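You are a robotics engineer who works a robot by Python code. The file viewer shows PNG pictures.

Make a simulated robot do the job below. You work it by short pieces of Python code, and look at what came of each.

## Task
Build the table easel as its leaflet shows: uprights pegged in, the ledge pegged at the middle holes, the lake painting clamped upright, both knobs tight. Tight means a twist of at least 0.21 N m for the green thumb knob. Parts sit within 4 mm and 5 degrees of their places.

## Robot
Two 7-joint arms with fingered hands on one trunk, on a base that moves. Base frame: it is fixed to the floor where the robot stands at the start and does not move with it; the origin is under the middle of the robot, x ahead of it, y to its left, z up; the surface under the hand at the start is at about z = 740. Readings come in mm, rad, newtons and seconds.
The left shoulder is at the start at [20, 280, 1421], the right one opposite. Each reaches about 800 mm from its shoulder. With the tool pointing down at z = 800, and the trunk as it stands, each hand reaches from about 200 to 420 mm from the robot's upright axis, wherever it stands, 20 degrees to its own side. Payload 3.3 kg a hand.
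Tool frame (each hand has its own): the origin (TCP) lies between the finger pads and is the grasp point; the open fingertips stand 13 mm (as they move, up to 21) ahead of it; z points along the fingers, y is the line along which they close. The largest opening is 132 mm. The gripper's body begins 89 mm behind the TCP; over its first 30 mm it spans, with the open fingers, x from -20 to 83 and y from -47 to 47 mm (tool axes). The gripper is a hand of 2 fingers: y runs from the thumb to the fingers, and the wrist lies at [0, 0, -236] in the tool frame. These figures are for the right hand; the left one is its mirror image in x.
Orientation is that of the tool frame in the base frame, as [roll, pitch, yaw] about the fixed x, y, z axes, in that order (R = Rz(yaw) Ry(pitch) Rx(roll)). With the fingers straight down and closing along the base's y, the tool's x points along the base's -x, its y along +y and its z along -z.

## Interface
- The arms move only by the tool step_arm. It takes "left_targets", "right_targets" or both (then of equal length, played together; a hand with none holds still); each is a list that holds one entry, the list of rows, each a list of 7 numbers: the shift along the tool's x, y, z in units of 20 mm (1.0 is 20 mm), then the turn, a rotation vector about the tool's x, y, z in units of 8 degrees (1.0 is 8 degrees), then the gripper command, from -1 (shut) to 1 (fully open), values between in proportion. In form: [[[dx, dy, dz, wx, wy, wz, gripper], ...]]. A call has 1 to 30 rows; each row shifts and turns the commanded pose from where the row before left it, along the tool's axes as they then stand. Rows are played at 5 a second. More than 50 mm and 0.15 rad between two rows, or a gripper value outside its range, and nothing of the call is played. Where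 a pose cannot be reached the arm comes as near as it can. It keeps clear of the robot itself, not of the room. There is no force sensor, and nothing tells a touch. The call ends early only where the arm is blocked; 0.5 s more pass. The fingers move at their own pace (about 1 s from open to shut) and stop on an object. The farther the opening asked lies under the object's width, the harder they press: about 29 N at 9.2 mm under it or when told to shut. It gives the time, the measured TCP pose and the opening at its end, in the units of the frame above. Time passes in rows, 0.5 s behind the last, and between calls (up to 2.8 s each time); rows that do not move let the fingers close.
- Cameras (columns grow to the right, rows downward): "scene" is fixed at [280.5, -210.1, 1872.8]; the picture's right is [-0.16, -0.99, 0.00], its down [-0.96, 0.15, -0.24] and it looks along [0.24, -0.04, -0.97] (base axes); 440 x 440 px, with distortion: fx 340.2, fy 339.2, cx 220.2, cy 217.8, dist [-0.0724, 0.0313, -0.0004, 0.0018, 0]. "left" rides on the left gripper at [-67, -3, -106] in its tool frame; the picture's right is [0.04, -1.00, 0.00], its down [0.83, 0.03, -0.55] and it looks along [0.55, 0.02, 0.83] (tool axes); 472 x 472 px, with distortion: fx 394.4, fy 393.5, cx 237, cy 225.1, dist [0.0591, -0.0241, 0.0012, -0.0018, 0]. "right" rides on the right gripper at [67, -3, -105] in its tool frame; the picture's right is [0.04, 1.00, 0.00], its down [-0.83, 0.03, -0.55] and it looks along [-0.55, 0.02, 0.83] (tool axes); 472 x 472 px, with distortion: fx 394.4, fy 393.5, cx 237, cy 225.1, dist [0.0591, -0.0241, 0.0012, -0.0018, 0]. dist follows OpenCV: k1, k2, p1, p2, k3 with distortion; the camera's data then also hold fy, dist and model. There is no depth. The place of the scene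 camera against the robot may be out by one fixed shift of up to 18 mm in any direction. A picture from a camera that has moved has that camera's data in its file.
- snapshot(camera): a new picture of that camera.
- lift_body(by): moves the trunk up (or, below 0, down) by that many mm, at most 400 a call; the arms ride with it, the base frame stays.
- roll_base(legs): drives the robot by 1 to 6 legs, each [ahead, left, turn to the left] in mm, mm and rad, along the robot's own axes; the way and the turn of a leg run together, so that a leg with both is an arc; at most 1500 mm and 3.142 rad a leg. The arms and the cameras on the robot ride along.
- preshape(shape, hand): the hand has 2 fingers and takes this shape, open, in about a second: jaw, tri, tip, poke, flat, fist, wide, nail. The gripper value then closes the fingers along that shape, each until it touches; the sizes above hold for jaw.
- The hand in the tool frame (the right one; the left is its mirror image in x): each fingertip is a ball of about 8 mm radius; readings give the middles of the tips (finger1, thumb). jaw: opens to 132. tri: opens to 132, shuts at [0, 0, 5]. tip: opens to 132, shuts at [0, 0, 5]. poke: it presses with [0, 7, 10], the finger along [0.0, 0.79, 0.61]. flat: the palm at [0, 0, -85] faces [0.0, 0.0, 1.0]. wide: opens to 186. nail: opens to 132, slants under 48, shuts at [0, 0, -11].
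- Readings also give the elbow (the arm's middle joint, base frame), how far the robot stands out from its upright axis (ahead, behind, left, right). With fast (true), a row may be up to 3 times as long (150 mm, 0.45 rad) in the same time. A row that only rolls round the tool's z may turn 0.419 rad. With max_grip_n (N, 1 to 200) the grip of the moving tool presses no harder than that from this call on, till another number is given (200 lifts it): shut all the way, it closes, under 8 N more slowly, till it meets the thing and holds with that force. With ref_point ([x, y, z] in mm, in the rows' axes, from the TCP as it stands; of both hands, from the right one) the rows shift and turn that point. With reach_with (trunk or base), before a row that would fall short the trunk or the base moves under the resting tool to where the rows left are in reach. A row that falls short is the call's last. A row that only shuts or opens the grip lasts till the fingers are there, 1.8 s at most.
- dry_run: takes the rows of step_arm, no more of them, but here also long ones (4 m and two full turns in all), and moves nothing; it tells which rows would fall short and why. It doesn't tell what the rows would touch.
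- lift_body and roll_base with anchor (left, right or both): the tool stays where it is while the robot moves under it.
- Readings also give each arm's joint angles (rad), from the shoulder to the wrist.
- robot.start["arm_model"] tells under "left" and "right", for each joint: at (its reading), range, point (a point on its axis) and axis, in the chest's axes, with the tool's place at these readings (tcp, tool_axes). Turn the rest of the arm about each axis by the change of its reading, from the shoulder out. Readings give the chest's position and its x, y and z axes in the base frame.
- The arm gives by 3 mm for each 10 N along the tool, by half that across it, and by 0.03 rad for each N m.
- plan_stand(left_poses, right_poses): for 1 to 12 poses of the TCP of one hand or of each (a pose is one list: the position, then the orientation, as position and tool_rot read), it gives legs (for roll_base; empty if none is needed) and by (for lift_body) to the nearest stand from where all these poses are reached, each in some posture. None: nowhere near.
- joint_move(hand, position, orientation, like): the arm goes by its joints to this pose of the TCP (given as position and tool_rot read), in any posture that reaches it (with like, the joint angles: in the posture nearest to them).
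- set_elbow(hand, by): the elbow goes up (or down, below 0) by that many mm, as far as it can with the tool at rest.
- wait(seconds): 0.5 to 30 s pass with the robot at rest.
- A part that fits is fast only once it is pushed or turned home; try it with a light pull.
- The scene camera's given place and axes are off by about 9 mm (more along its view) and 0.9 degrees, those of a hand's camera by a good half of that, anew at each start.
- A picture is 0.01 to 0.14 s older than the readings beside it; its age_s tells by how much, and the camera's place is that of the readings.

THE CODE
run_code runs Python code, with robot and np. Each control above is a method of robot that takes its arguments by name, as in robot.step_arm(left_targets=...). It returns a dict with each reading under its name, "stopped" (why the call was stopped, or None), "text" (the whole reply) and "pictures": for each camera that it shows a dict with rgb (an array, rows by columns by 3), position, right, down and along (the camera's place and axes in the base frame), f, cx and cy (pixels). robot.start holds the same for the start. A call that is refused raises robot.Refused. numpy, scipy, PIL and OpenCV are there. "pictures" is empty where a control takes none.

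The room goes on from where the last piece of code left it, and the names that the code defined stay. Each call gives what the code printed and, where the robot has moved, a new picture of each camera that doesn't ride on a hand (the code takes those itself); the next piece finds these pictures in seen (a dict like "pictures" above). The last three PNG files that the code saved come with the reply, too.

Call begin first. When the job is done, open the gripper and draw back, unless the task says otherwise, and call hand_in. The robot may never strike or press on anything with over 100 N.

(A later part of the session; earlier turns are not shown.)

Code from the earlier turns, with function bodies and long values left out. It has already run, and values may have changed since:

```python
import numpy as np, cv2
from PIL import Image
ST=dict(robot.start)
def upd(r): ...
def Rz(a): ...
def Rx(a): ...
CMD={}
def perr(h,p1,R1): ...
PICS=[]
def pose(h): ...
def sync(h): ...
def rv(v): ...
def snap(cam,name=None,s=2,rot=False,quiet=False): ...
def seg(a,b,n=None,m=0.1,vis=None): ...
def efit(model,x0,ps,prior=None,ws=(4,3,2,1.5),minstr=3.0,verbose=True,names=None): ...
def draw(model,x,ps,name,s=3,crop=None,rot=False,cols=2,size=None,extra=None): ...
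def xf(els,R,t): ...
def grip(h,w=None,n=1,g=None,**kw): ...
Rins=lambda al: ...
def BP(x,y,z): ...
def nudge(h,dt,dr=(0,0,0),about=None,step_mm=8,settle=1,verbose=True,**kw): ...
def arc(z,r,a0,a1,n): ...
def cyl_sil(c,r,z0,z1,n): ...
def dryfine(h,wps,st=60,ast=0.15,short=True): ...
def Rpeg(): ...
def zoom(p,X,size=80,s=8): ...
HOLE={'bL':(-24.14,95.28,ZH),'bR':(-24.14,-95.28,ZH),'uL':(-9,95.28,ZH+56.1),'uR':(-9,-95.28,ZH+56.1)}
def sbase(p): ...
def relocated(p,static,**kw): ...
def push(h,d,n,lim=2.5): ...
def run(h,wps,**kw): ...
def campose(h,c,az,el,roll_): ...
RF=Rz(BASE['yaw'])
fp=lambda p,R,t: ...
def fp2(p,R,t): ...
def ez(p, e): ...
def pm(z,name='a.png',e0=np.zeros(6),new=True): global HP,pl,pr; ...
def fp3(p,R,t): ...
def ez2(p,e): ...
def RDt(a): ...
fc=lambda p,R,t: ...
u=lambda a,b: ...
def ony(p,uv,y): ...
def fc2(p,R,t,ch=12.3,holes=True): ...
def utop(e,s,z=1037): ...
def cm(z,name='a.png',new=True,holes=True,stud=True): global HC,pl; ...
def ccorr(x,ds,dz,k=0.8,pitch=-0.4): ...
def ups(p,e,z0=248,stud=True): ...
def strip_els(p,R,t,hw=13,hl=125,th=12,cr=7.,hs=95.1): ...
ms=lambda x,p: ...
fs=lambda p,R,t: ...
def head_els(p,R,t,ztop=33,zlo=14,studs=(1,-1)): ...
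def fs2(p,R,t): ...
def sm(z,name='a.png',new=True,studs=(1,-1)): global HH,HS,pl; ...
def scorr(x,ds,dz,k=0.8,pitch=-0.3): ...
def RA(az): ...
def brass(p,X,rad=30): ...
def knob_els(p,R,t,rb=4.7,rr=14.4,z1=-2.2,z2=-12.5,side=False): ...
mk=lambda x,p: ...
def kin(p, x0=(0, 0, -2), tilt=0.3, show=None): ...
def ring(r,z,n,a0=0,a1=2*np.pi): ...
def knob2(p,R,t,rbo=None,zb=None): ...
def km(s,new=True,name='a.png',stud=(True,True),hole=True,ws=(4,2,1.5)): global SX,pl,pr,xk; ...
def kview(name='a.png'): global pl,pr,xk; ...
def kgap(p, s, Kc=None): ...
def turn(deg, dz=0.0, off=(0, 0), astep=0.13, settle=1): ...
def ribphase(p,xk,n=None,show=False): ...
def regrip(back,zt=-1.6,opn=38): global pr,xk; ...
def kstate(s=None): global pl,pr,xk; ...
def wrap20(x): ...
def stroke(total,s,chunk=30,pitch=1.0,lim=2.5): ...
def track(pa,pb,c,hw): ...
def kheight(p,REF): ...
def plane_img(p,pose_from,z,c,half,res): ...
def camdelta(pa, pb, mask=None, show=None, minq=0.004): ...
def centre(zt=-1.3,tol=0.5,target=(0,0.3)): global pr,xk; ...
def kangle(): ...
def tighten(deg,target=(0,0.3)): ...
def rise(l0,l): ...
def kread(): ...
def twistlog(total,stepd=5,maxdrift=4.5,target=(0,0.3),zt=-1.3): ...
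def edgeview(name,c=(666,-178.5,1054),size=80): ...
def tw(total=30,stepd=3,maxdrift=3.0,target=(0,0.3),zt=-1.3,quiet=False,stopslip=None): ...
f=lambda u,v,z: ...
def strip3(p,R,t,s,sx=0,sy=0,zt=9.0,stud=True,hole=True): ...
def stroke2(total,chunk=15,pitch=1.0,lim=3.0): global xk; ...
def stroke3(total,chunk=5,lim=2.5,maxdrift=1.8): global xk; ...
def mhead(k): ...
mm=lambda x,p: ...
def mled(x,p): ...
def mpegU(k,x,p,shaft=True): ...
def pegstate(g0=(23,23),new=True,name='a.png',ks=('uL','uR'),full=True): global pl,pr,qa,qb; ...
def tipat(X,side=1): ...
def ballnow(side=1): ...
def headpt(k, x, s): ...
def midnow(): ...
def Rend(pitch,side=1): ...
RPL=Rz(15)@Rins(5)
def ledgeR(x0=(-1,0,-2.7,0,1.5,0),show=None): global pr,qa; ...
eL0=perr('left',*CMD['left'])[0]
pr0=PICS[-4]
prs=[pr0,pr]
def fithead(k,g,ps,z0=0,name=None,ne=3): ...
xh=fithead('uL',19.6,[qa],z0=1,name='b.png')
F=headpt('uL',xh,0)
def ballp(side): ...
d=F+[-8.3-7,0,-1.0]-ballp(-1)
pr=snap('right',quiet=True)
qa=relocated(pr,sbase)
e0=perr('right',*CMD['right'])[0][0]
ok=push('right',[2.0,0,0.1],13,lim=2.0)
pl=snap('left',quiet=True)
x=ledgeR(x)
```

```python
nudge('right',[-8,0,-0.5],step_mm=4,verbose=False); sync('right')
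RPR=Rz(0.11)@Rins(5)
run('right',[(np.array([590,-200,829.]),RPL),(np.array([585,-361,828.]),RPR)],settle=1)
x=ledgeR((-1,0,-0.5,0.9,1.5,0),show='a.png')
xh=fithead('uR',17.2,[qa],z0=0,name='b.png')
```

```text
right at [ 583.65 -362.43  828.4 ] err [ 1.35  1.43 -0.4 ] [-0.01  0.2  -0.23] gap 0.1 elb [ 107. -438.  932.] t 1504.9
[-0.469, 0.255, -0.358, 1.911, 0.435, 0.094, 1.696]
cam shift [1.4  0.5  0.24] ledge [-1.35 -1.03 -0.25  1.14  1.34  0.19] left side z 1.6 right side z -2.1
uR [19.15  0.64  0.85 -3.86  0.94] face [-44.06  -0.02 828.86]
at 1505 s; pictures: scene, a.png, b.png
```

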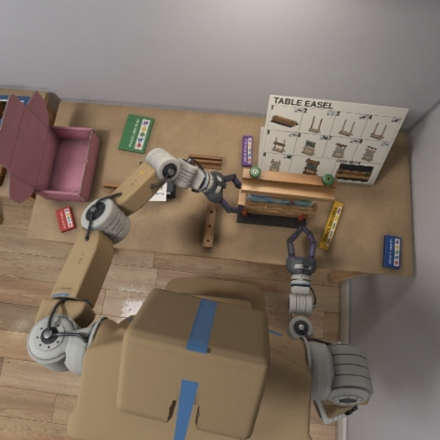

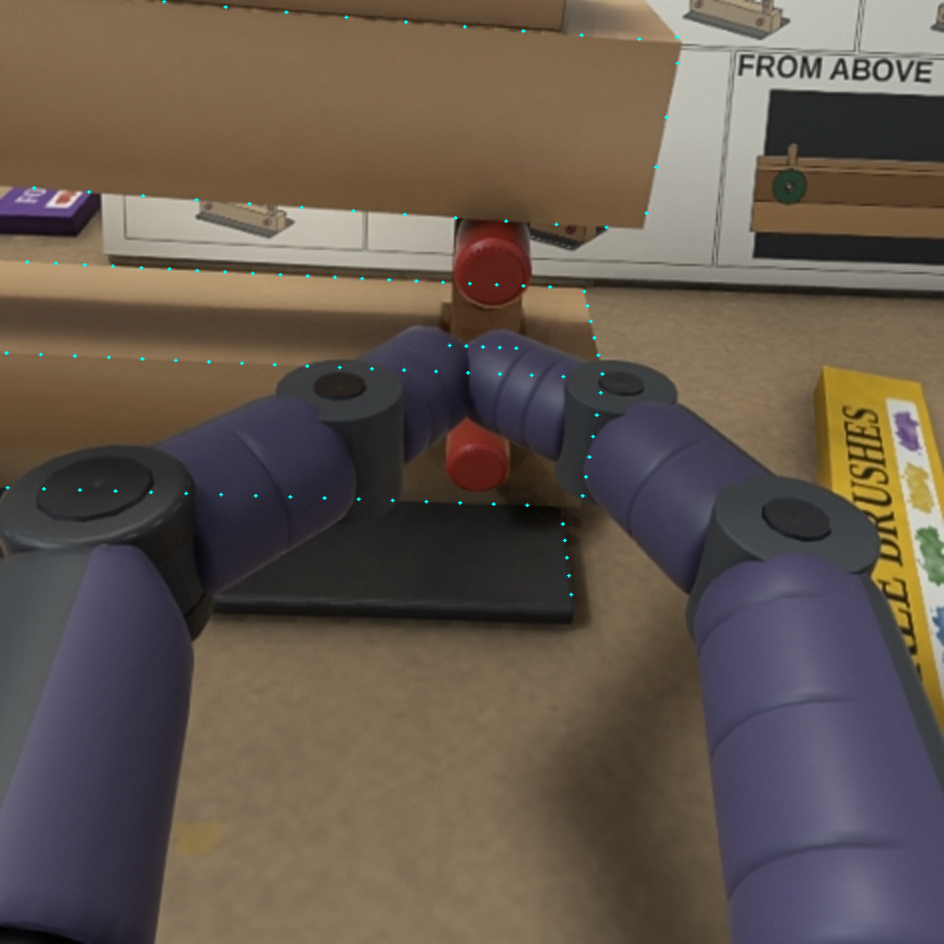

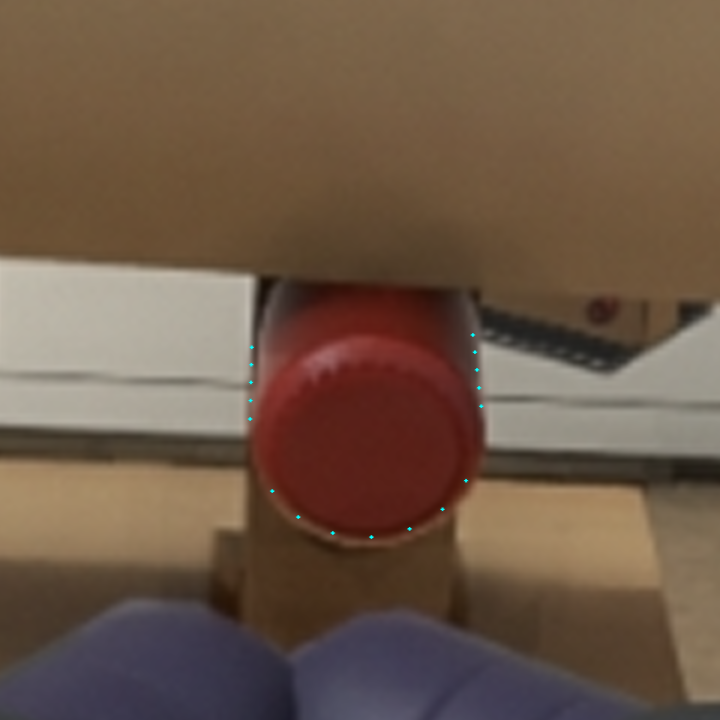

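```python
grip('right',32,n=1,max_grip_n=16)
G=BP(-37.0,HOLE['uR'][1],826.6)
pr=snap('right',quiet=True); qa=relocated(pr,sbase); d=G-midnow(); print(d)
nudge('right',[d[0]-14,d[1],d[2]],step_mm=12,verbose=False)
pr=snap('right',quiet=True); qa=relocated(pr,sbase); d=G-midnow(); print(d)
nudge('right',d,step_mm=6,verbose=False)
x=ledgeR(x); print(G-midnow()); p_a=pr
grip('right',g=-1,n=2,max_grip_n=16); e0=perr('right',*CMD['right'])[0]; print(e0)
for i in range(2):
    nudge('right',[0,0,1.25],verbose=False); print(pose('right')[0],perr('right',*CMD['right'])[0]-e0); x=ledgeR(x)
Image.fromarray(np.hstack([zoom(p,p['tcp'][0],200,4) for p in (p_a,pr)])).save('a.png')
```

```text
right gap 32.4 [[-0.4, 24.0, 5.5], [-0.6, -25.1, 4.5]] pos [ 583.67 -362.12  828.4 ]
[44.58 -6.29 -1.81]
[13.64  0.13  0.36]
cam shift [ 1.04 -0.51  0.74] ledge [-3.94 -0.38  1.35  1.23  0.73 -0.65] left side z 3.4 right side z -0.7
[ 0.29  0.11 -0.47]
right gap 12.2 [[0.2, 13.1, 4.8], [0.4, -12.1, 4.7]] pos [ 628.53 -367.12  826.2 ]
[ 0.28 -0.46  0.47]
[ 628.76 -367.58  826.9 ] [-0.22  0.46  0.55]
cam shift [ 0.86 -0.45  0.78] ledge [-4.62 -0.26  1.66  1.11  0.78 -0.77] left side z 3.5 right side z -0.2
[ 627.6 -368.3  830.4] [ 0.93  1.18 -1.7 ]
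cam shift [ 2.01  0.13 -0.41] ledge [-4.95  0.1   1.84  0.47  0.69 -0.32] left side z 2.6 right side z 1.1
at 1511 s; pictures: scene, a.png
```

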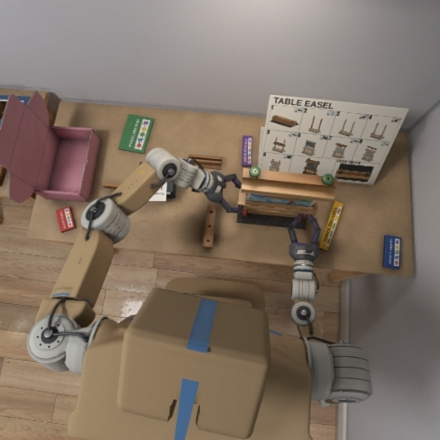

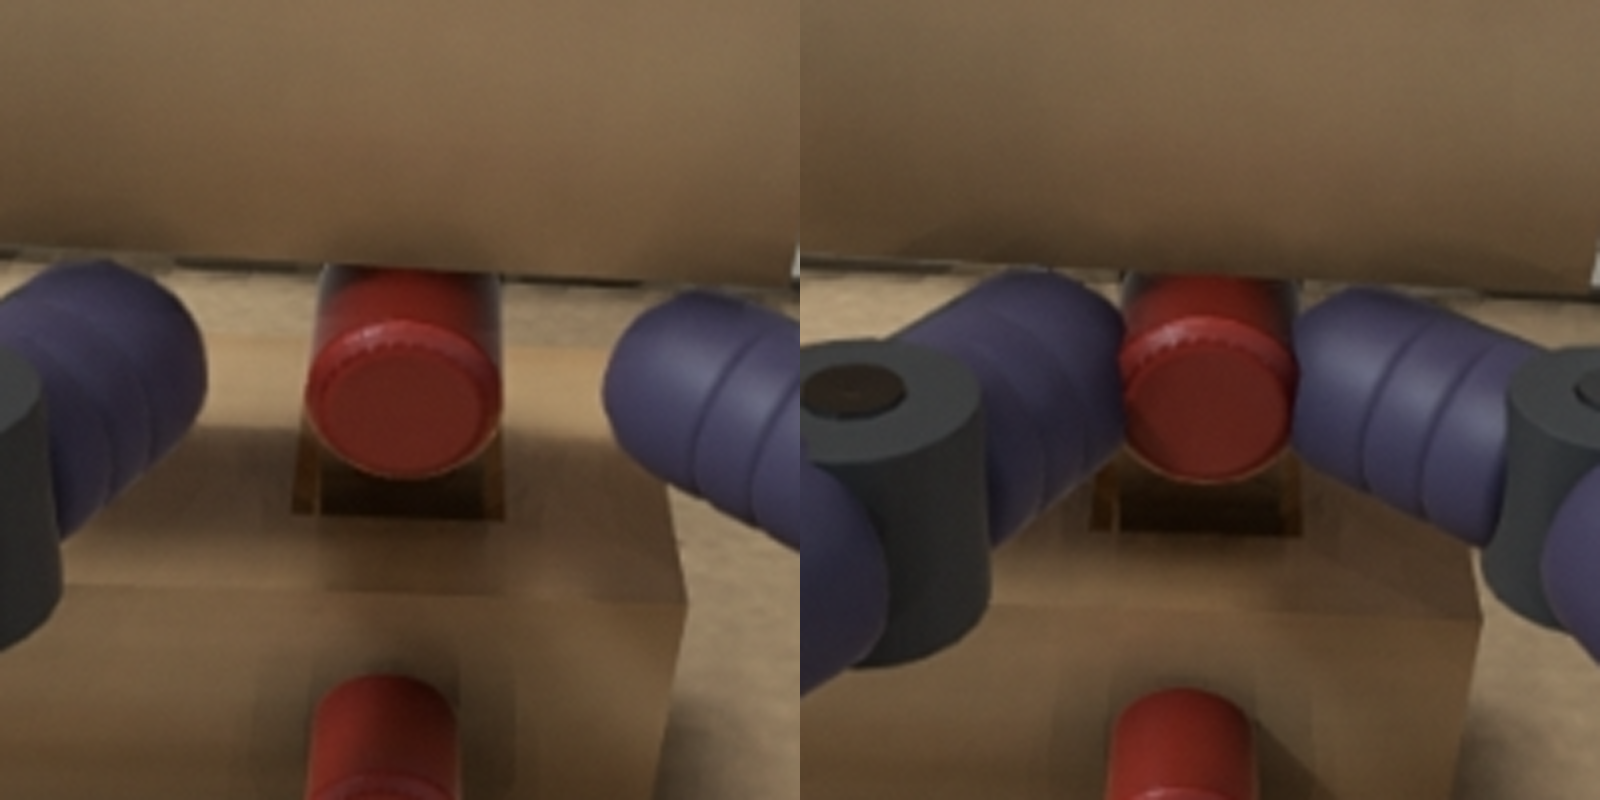

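```python
ok=push('right',[2.0,0,0.05],10,lim=e0[0]+2.2); print(ok)
pl=snap('left',quiet=True); x=ledgeR(x); print('fingers',midnow()-BP(0,HOLE['uR'][1],0), perr('left',*CMD['left'])[0]-eL0)
Image.fromarray(np.hstack([zoom(pl,F+[15,0,0],200,4)[::-1,::-1],zoom(pr,pr['tcp'][0],200,4)])).save('a.png')
```

```text
pos [ 630.46 -368.17  828.9 ] lag [0.35 0.58 0.32] gap 12.3
pos [ 631.47 -368.83  829.3 ] lag [ 1.34  1.24 -0.03] gap 12.3
pos [ 633.32 -368.03  827.8 ] lag [1.49 0.44 1.52] gap 12.3
pos [ 635.23 -367.01  830.1 ] lag [ 1.58 -0.58 -0.73] gap 12.3
pos [ 637.19 -368.56  829.5 ] lag [ 1.62  0.97 -0.08] gap 12.3
pos [ 639.69 -367.07  829.1 ] lag [ 1.12 -0.52  0.37] gap 12.3
pos [ 642.59 -367.86  828.7 ] lag [0.22 0.27 0.82] gap 12.3
pos [ 643.77 -367.65  829.4 ] lag [1.04 0.06 0.17] gap 12.3
pos [ 644.82 -368.1   829.  ] lag [1.99 0.51 0.62] gap 12.3
pos [ 647.37 -368.35  829.3 ] lag [1.44 0.76 0.37] gap 12.4
True
cam shift [0.43 0.41 0.72] ledge [-4.74  0.71  2.56  0.46  0.58 -0.17] left side z 3.3 right side z 1.8
fingers [-18.81  -0.24 829.66] [-1.63  0.71 -0.1 ]
at 1517 s; pictures: scene, a.png
```

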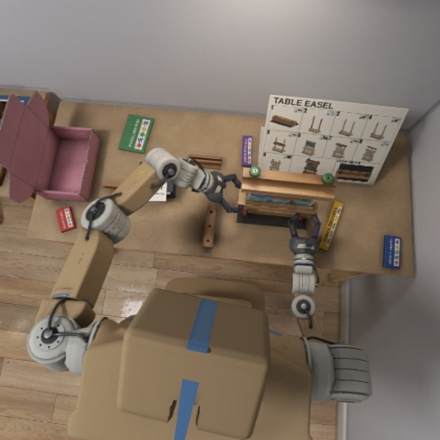

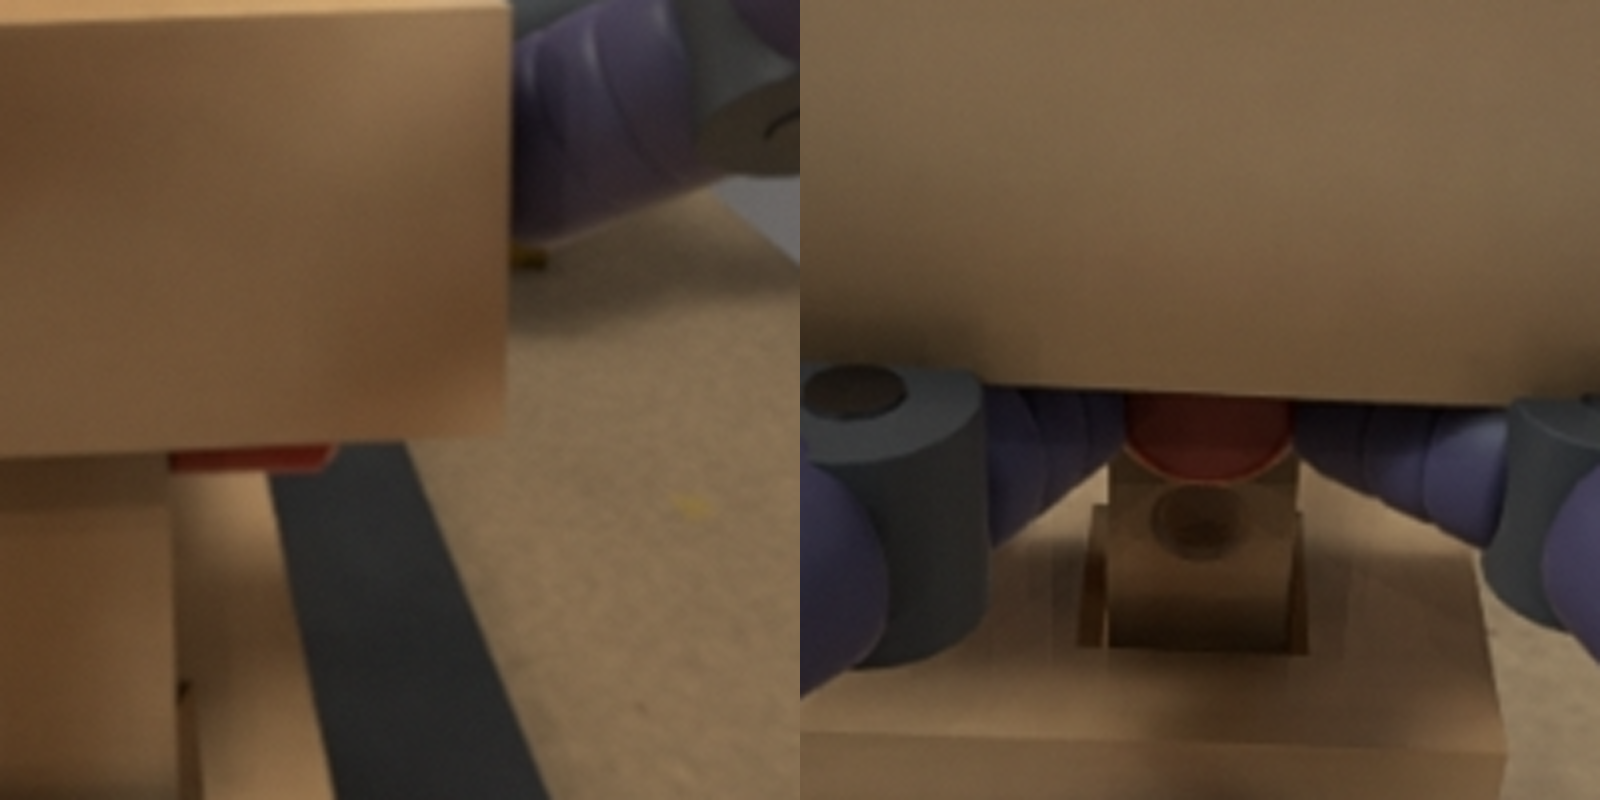

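```python
ok=push('right',[1.2,0,0],2,lim=e0[0]+3.5); pr=snap('right',quiet=True); qa=relocated(pr,sbase); print('fingers',midnow()-BP(0,HOLE['uR'][1],0))
nudge('right',[-2.4,0,-0.5],verbose=False)
grip('right',26,n=2); nudge('right',[0,0,-2.5],verbose=False); nudge('right',[-12,0,0],step_mm=5,verbose=False); sync('right'); nudge('right',[-30,0,0],step_mm=12)
x=ledgeR((-1,0,1,0.5,1.5,0),show='a.png')
xh=fithead('uR',0.5,[qa],z0=0,name='b.png')
```

```text
pos [ 647.52 -368.52  829.5 ] lag [2.49 0.93 0.17] gap 12.4
pos [ 647.78 -368.35  829.3 ] lag [3.42 0.76 0.37] gap 12.5
fingers [-18.51  -0.04 829.78]
right gap 23.2 [[0.0, 12.0, 2.4], [0.3, -17.0, 2.6]] pos [ 648.11 -367.23  829.7 ]
right at [ 605.63 -366.97  827.9 ] err [ 0.24  0.23 -2.  ] [ 0.    0.06 -0.17] gap 25.8 elb [ 126. -442.  923.] t 1524.1
cam shift [2.   0.17 0.1 ] ledge [-1.95 -0.93  0.85  0.79  1.12  0.04] left side z 2.2 right side z -0.5
uR [ 2.13  0.56  0.6  -4.55 -1.32] face [-27.07   0.92 829.53]
at 1524 s; pictures: scene, a.png, b.png
```

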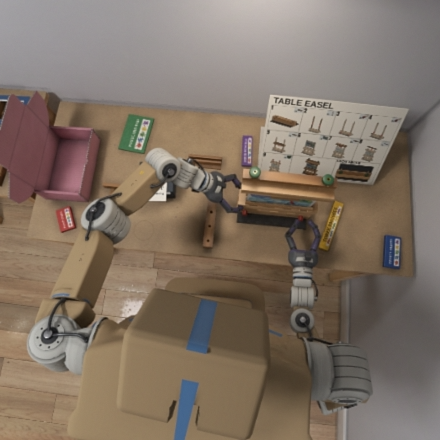

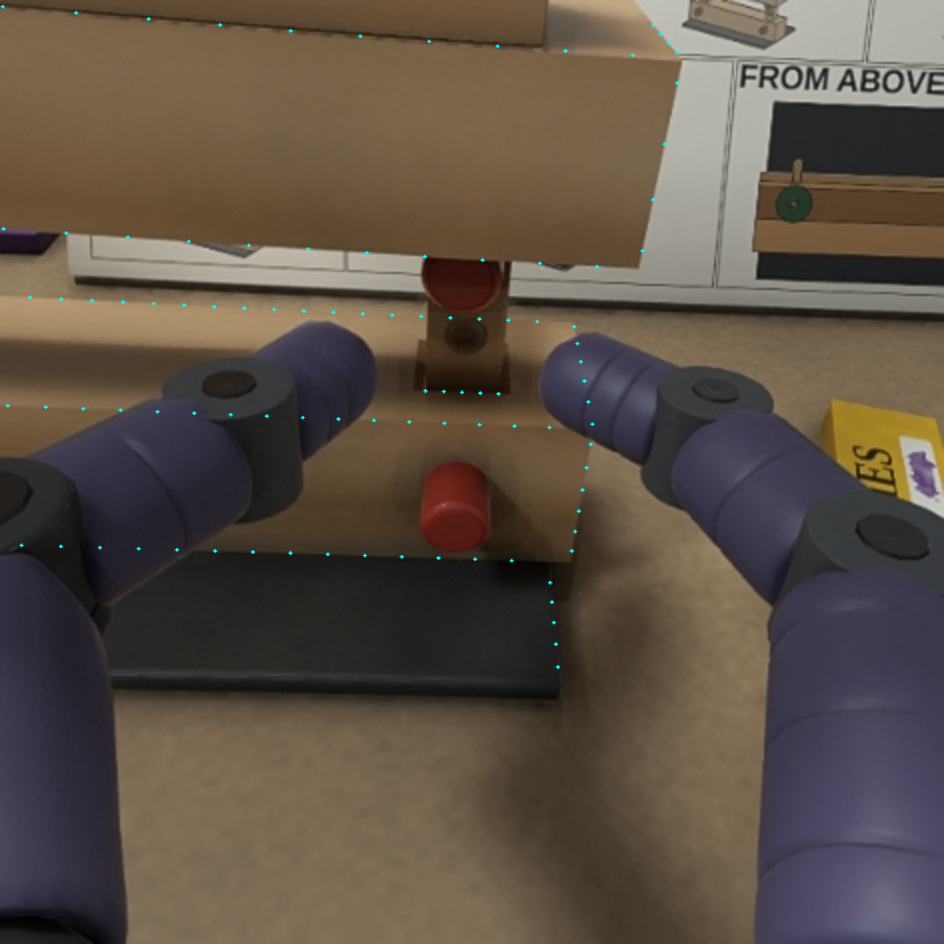

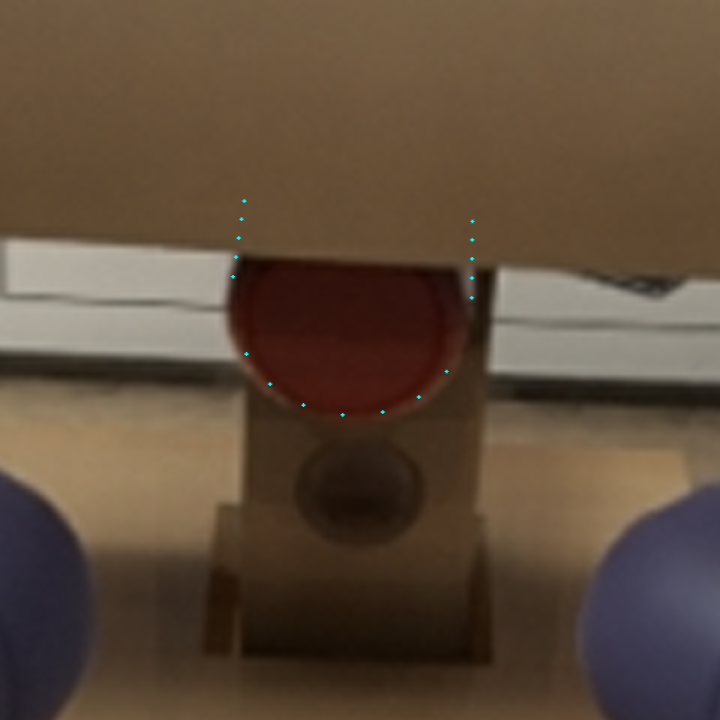

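```python
for i in range(3):
    nudge('left',[0,0,-1.1],verbose=False); print(pose('left')[0],perr('left',*CMD['left'])[0]-eL0)
x=ledgeR(x)
grip('left',80,n=2); sync('left'); nudge('left',[0,50,10],step_mm=15)
x=ledgeR(x)
for c,az,el,ro in [([640,30,832],-84,0,180),([640,30,840],-84,-3,180),([630,20,845],-80,-4,180)]:
    p1,R1=campose('left',c,az,el,ro); print(c,p1,(np.array([[0,48,5],[0,-48,5],[-83,0,-110]])@R1.T+p1).round(0).tolist(),dryfine('left',[(p1,R1)],st=30))
```

```text
[ 660.15 -155.22  863.  ] [0.09 0.85 0.3 ]
[ 661.06 -154.36  862.  ] [-0.82 -0.01  0.2 ]
[ 661.23 -154.62  860.5 ] [-1.    0.25  0.6 ]
cam shift [ 1.99 -0.01  0.13] ledge [-1.83 -0.24 -0.18  0.22  1.03  0.08] left side z 0.2 right side z -0.5
left gap 80.5 [[0.1, 48.4, 5.0], [-0.2, -49.5, 5.2]] pos [ 660.92 -154.6   860.7 ]
left at [ 657.76 -103.51  871.3 ] err [ 3.16 -1.09 -0.6 ] [-0.    0.05 -0.05] gap 80.5 elb [ 483.  217. 1090.] t 1528.3
cam shift [2.42 0.38 0.07] ledge [-2.39  0.07 -0.64  0.07  0.09 -0.09] left side z -0.5 right side z -0.7
[640, 30, 832] [652.55 -94.78 829.31] [[605.0, -105.0, 828.0], [701.0, -93.0, 825.0], [635.0, 42.0, 821.0]] [2] every row is in reach
[640, 30, 840] [652.52 -94.47 830.75] [[605.0, -105.0, 829.0], [701.0, -92.0, 826.0], [635.0, 42.0, 830.0]] [2] every row is in reach
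[630, 20, 845] [ 651.14 -103.11  833.57] [[605.0, -116.0, 832.0], [699.0, -98.0, 829.0], [624.0, 32.0, 835.0]] [2] every row is in reach
at 1528 s; pictures: scene
```

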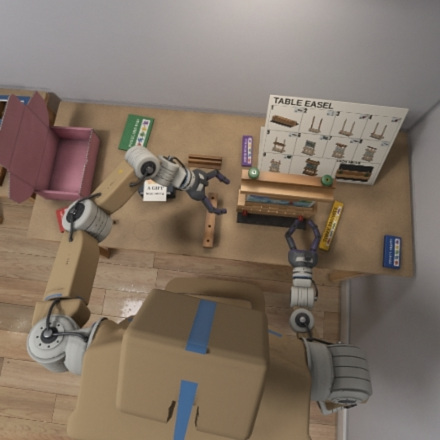

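```python
grip('left',g=1,n=1)
p1,R1=campose('left',[636,-8,838],-83,-2,180); print(p1,(np.array([[0,74,5],[0,-74,5],[-83,0,-110]])@R1.T+p1).round(0).tolist())
run('left',[(p1,R1)],step_mm=20,settle=1)
def avg(cam,n=3):
    ps=[snap(cam,quiet=True) for _ in range(n)]; ps[-1]['rgb']=np.mean([p['rgb'].astype(float) for p in ps],0).round().astype(np.uint8); return ps[-1]
pl=avg('left'); Image.fromarray(zoom(pl,BP(-3,60,812),260,6)[::-1,::-1]).save('a.png')
```

```text
left gap 131.1 [[-0.3, 74.3, 6.1], [0.1, -75.0, 4.7]] pos [ 657.79 -104.02  871.3 ]
[ 650.7  -132.37  830.94] [[578.0, -147.0, 830.0], [724.0, -126.0, 826.0], [631.0, 4.0, 827.0]]
left at [ 649.42 -130.64  831.  ] err [ 1.29 -1.73 -0.06] [-0.03  0.02  0.03] gap 131.2 elb [ 451.  231. 1030.] t 1530.5
[0.949, 0.229, -1.038, 1.129, -0.925, 0.024, -0.934]
at 1531 s; pictures: scene, a.png
```

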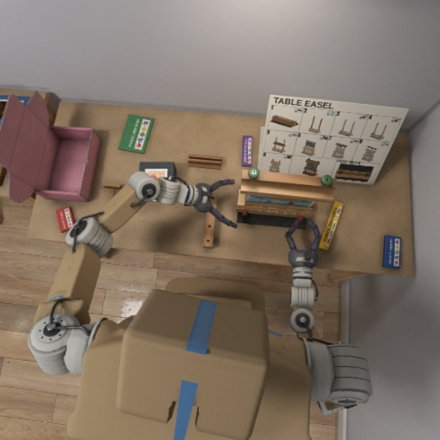

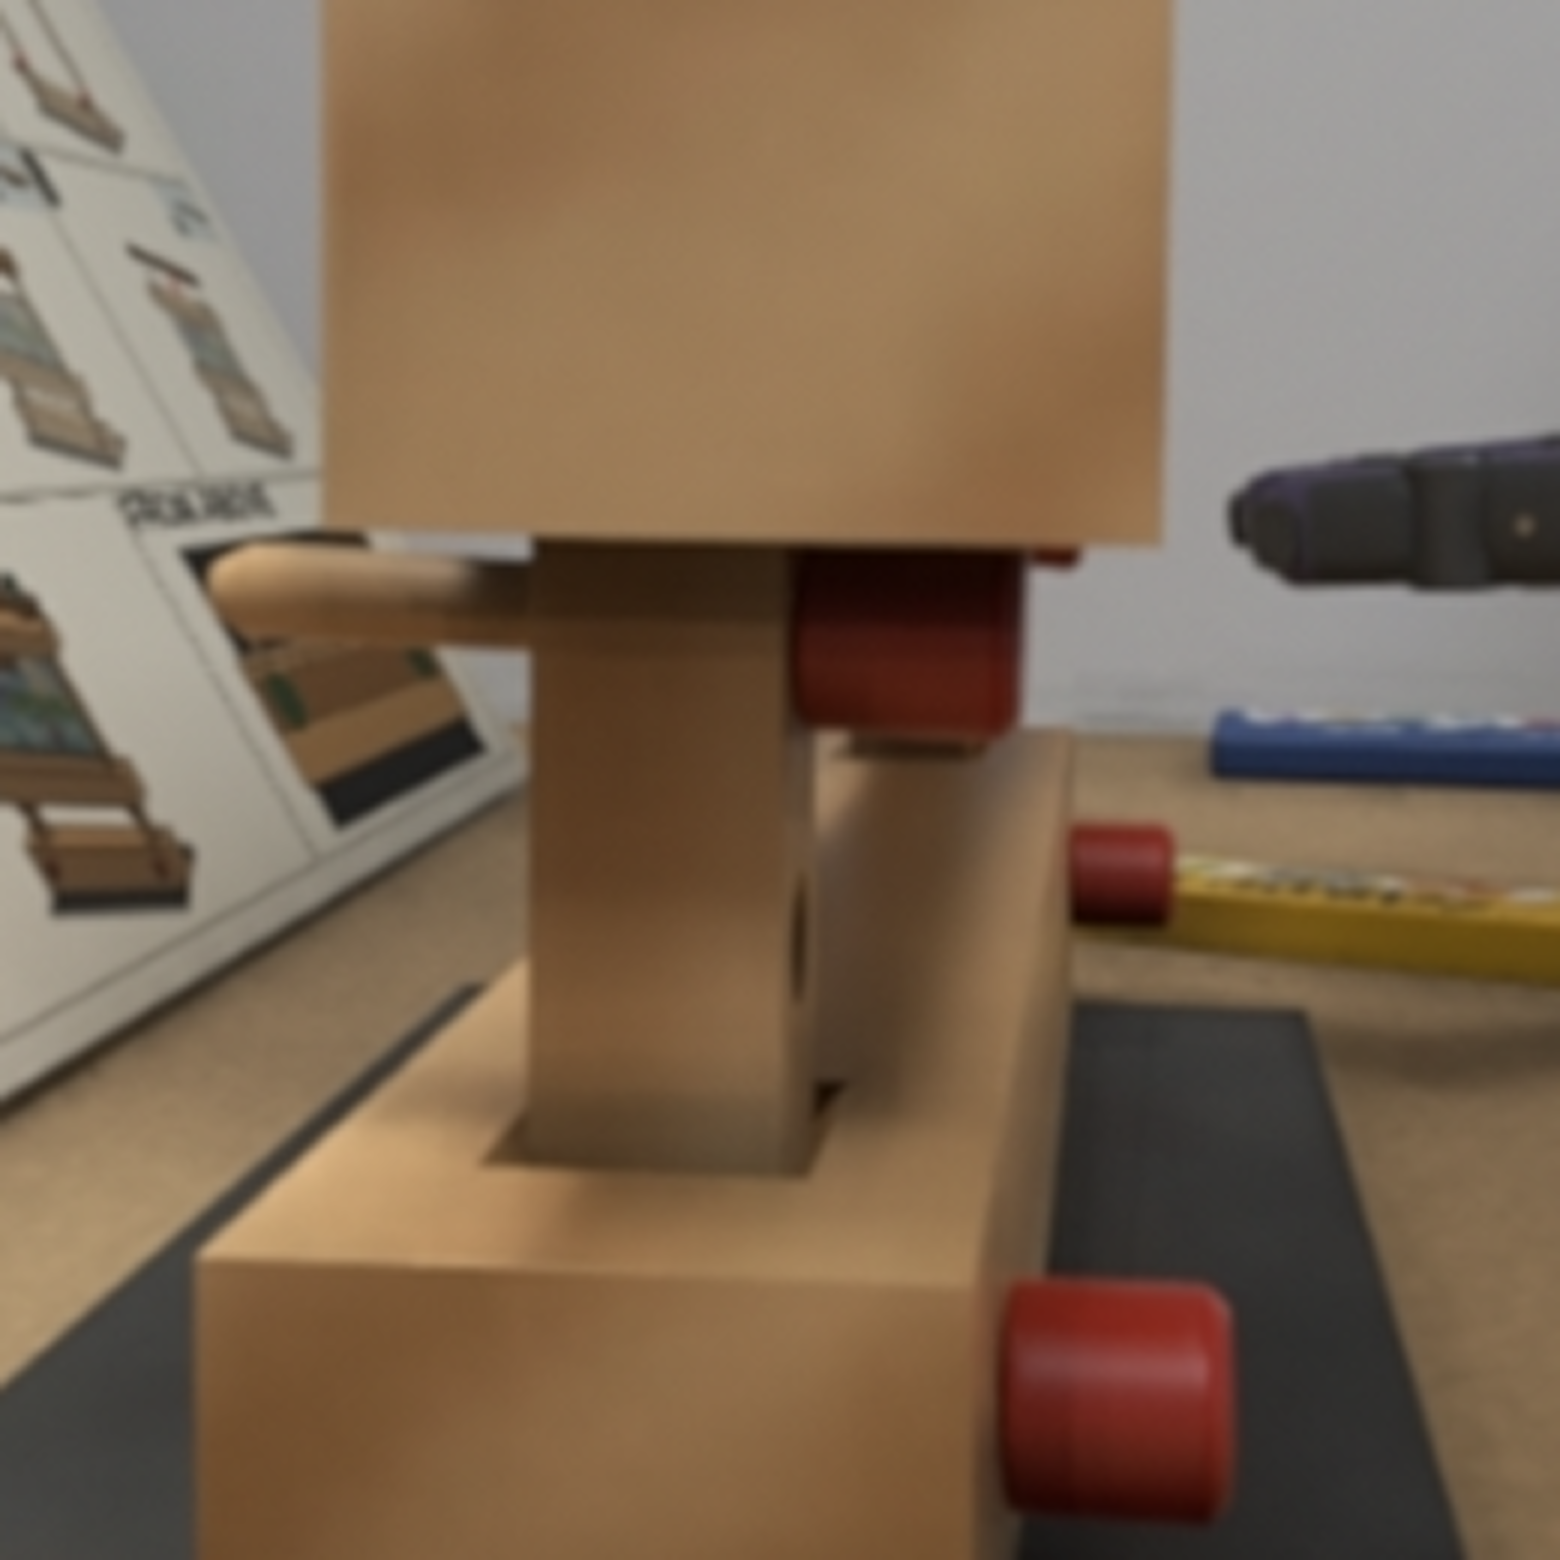

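```python
def sideel(k,x,p,ux):
    # upright (x offset at the peg's height, lean) and the peg in it (gap, dz, tilt, yaw)
    y=HOLE[k][1]; Ru=rv(np.radians([0,x[1],0]))@RF; c=BP(x[0],y,830.4)
    cam=Ru.T@(p['position']-c); sy=1 if cam[1]>0 else -1
    E=xf([seg([9,sy*9,-32],[9,sy*9,-7],6),seg([-9,-sy*9,-32],[-9,-sy*9,-13],5)],Ru,c)
    R=rv(np.radians([0,x[4],x[5]]))@Rpeg(); m=c+Ru@[-9,0,0]+[0,0,x[3]]; t=m-R[:,2]*(16+x[2])
    cp=R.T@(p['position']-t); az=np.arctan2(cp[1],cp[0])
    P=cyl_sil(cp,3.5,ux,55,8)
    H=cyl_sil(cp,7.85,2,14,6); H=[h for h in H if (h[0]@R.T+t)[:,2].mean()<t[2]]
    P+=H+[arc(0.3,7.4,az+np.pi-0.9,az+np.pi+0.9,6) if cp[2]<0 else arc(0.3,7.4,az-0.9,az+0.9,6)]
    P.append(seg(Rz(np.degrees(az))@[0,-0.8,60.2],Rz(np.degrees(az))@[0,0.8,60.2],3))
    return E+xf(P,R,t)
def sidefit(k,p,name='a.png',ux=40,size=150,s=8):
    q_=relocated(p,sbase); m=lambda x,p: sideel(k,x,p,ux)
    x=efit(m,[-1.5,-0.5,0.5,0,-3,0],[q_],prior=[2,1.5,2,1,3,1],ws=(3,2,1.5),verbose=False)
    print(k,'cam shift',q_['position']-p['position'],'upright dx %.2f lean %.2f | gap %.2f dz %.2f tilt %.2f yaw %.2f'%tuple(x))
    if name: draw(m,x,[q_],name,s=s,cols=1,crop=BP(3,HOLE[k][1],822),size=size,rot=True)
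    return x
xl1=sidefit('uL',pl,'a.png',ux=38,size=180,s=6); pl_first=pl; t_first=ST['time']
p2,R2=campose('left',[566,-12,826],-72,-1,180); print(p2,(np.array([[0,74,5],[0,-74,5],[-83,0,-110]])@R2.T+p2).round(0).tolist())
run('left',[(p2,R2)],step_mm=25,settle=1)
pl=avg('left'); Image.fromarray(zoom(pl,BP(-3,0,815),220,7)[::-1,::-1]).save('b.png')
```

```text
uL cam shift [0.68 0.54 0.59] upright dx -0.51 lean -0.18 | gap 0.10 dz -1.05 tilt -2.76 yaw 0.94
[ 604.2  -131.38  821.13] [[536.0, -160.0, 820.0], [675.0, -111.0, 816.0], [559.0, -1.0, 815.0]]
left at [ 602.38 -129.94  821.3 ] err [ 1.82 -1.44 -0.17] [ 0.15 -0.19 -0.13] gap 131.2 elb [397. 265. 980.] t 1531.6
[0.681, 0.353, -0.981, 1.58, -0.744, -0.302, -0.782]
at 1532 s; pictures: scene, a.png, b.png
```

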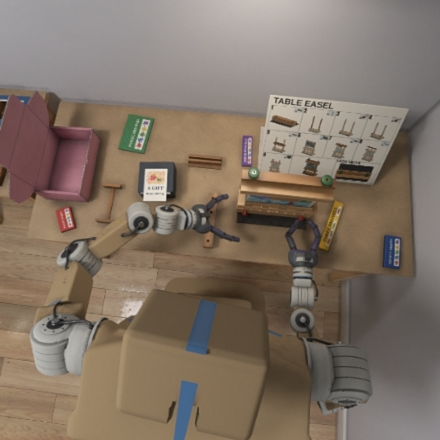

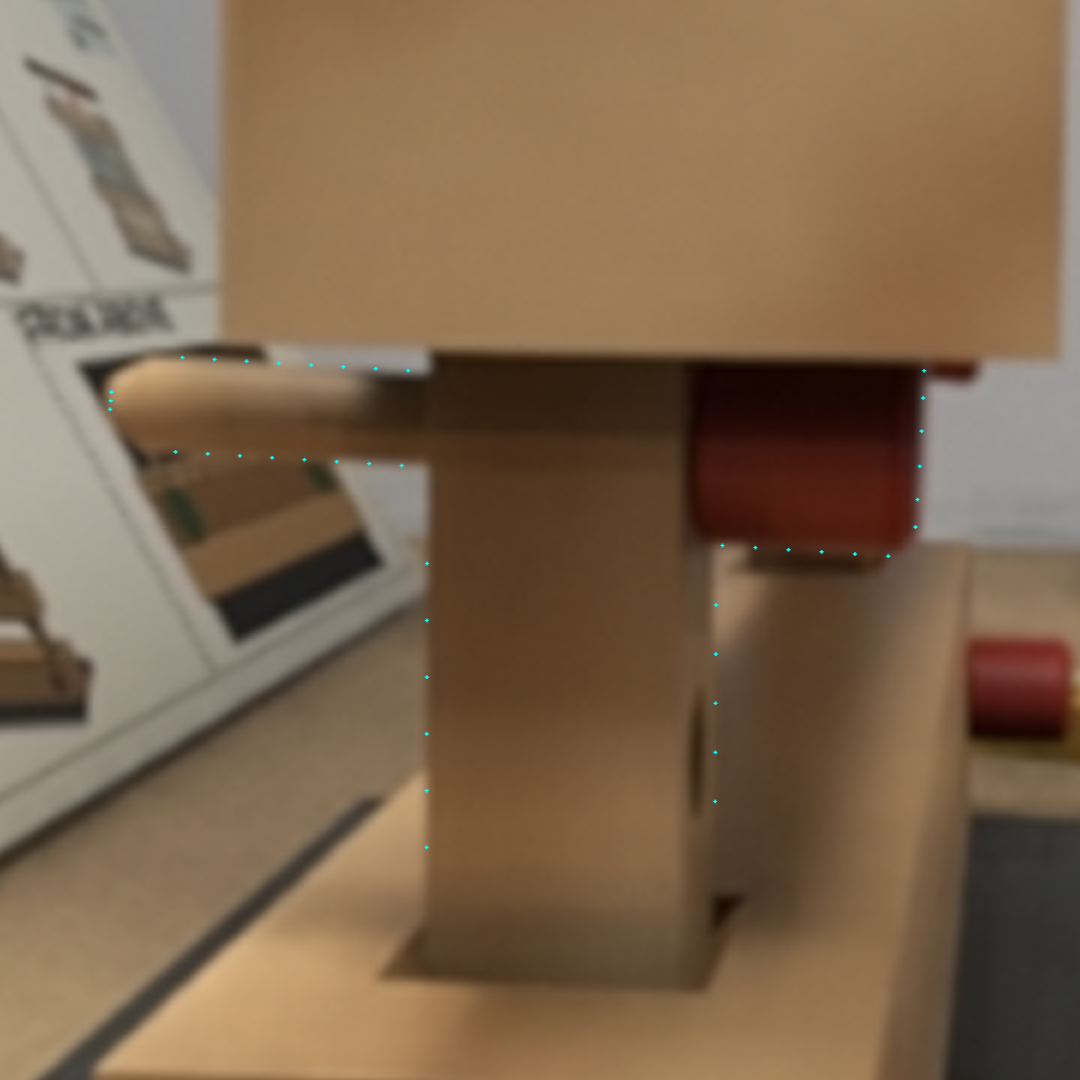

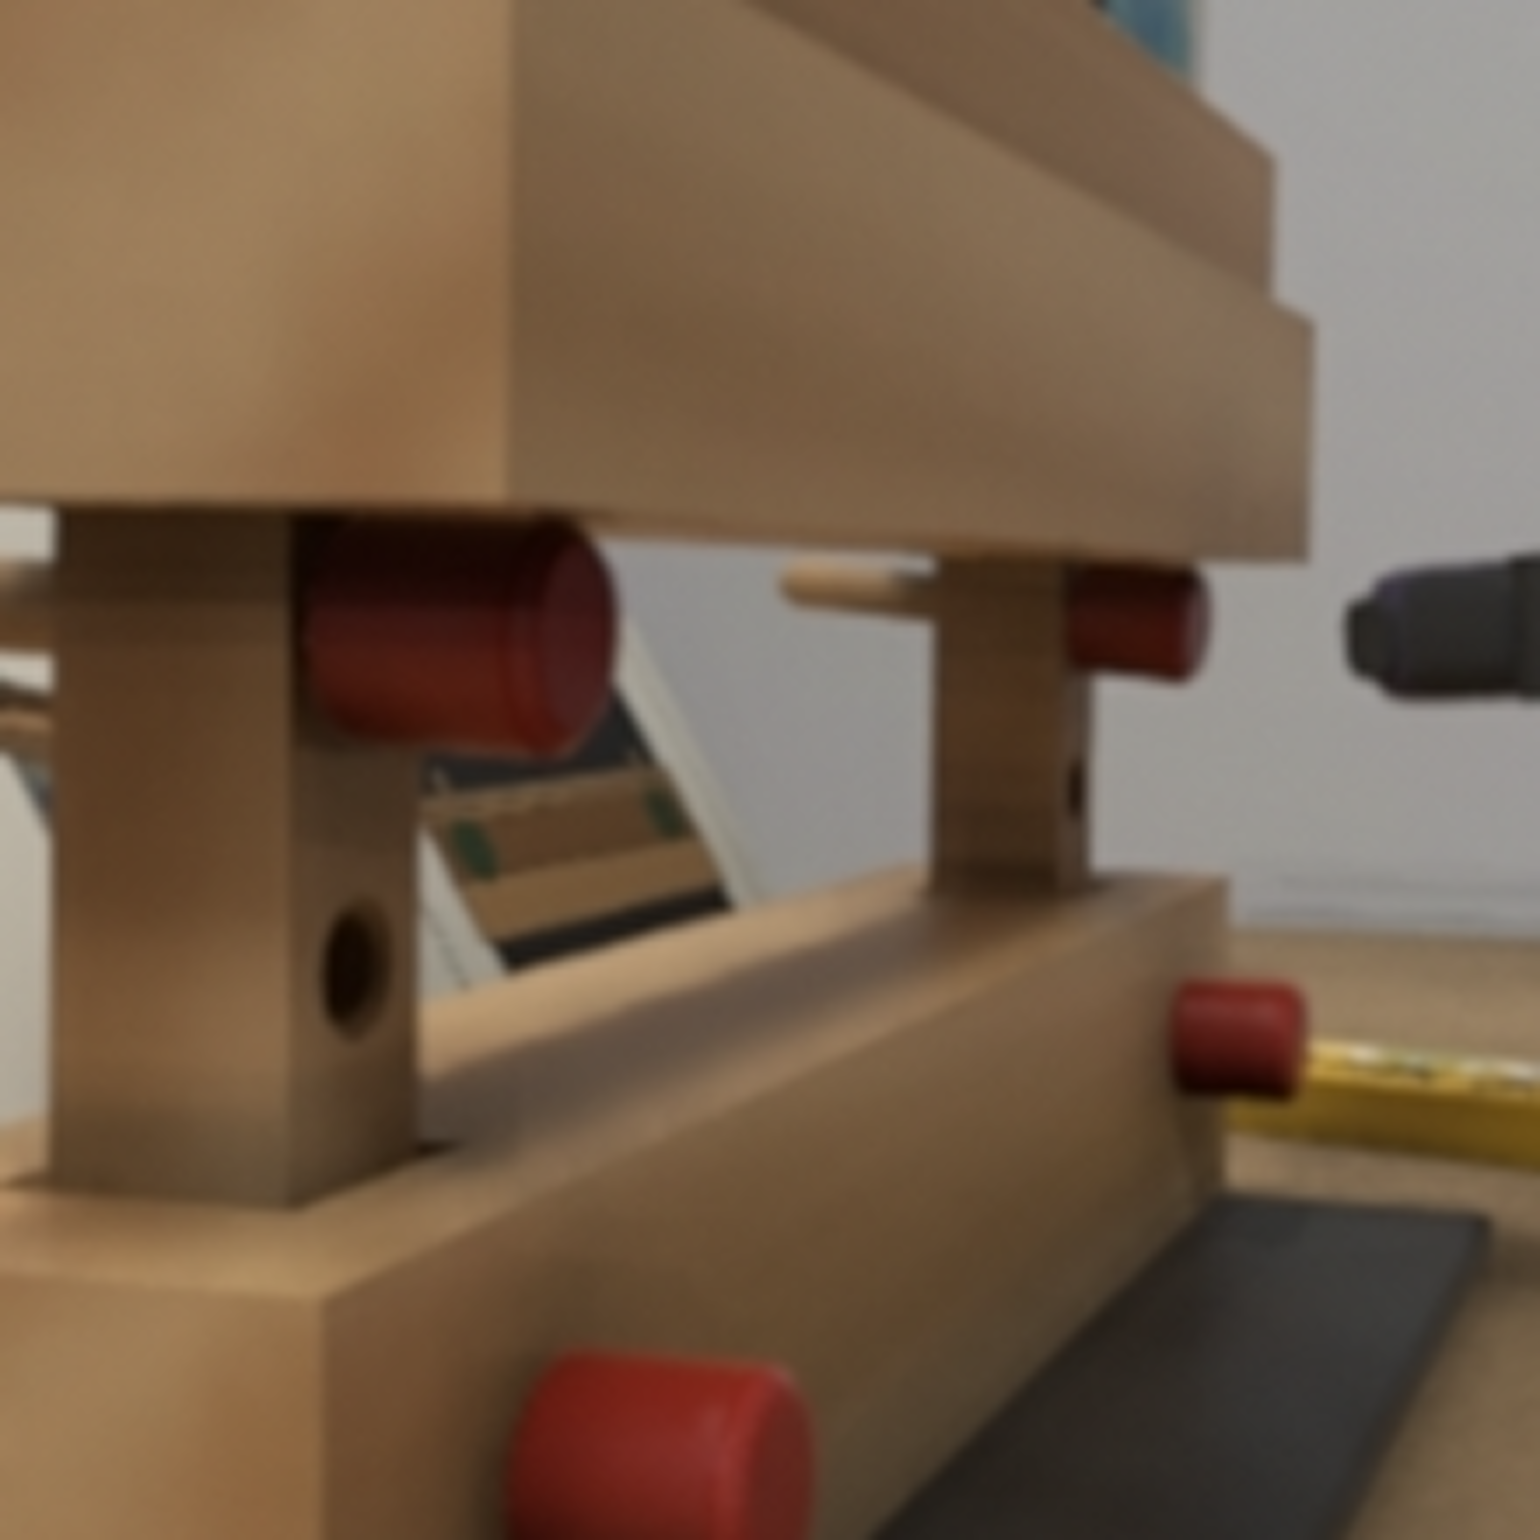

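```python
a1=sidefit('uL',pl,None,ux=42); b1=sidefit('uR',pl,'a.png',ux=42,size=100,s=10); pw0=pl
r=robot.wait(seconds=30); upd(r)
pl=avg('left'); a2=sidefit('uL',pl,None,ux=42); b2=sidefit('uR',pl,'b.png',ux=42,size=100,s=10)
print(a2-a1,b2-b1)
dd=np.clip(128+3*(pl['rgb'].astype(float)*pw0['rgb'].mean()/pl['rgb'].mean()-pw0['rgb']),0,255).astype(np.uint8); q_=dict(pl); q_['rgb']=dd
Image.fromarray(zoom(q_,BP(-3,30,815),260,4)[::-1,::-1]).save('c.png')
```

```text
uL cam shift [ 0.97  1.3  -0.02] upright dx -0.43 lean -0.74 | gap -0.25 dz -0.93 tilt -3.09 yaw 1.47
uR cam shift [ 0.97  1.3  -0.02] upright dx -1.04 lean -1.04 | gap 0.13 dz -0.45 tilt -5.49 yaw -1.11
uL cam shift [1.08 1.18 0.55] upright dx -0.40 lean -0.65 | gap -0.21 dz -0.64 tilt -2.57 yaw 1.50
uR cam shift [1.08 1.18 0.55] upright dx -0.95 lean -1.09 | gap 0.23 dz -0.49 tilt -5.52 yaw -1.11
[0.03 0.09 0.04 0.29 0.52 0.03] [ 0.09 -0.06  0.1  -0.04 -0.02 -0.  ]
at 1562 s; pictures: scene, a.png, b.png, c.png
```

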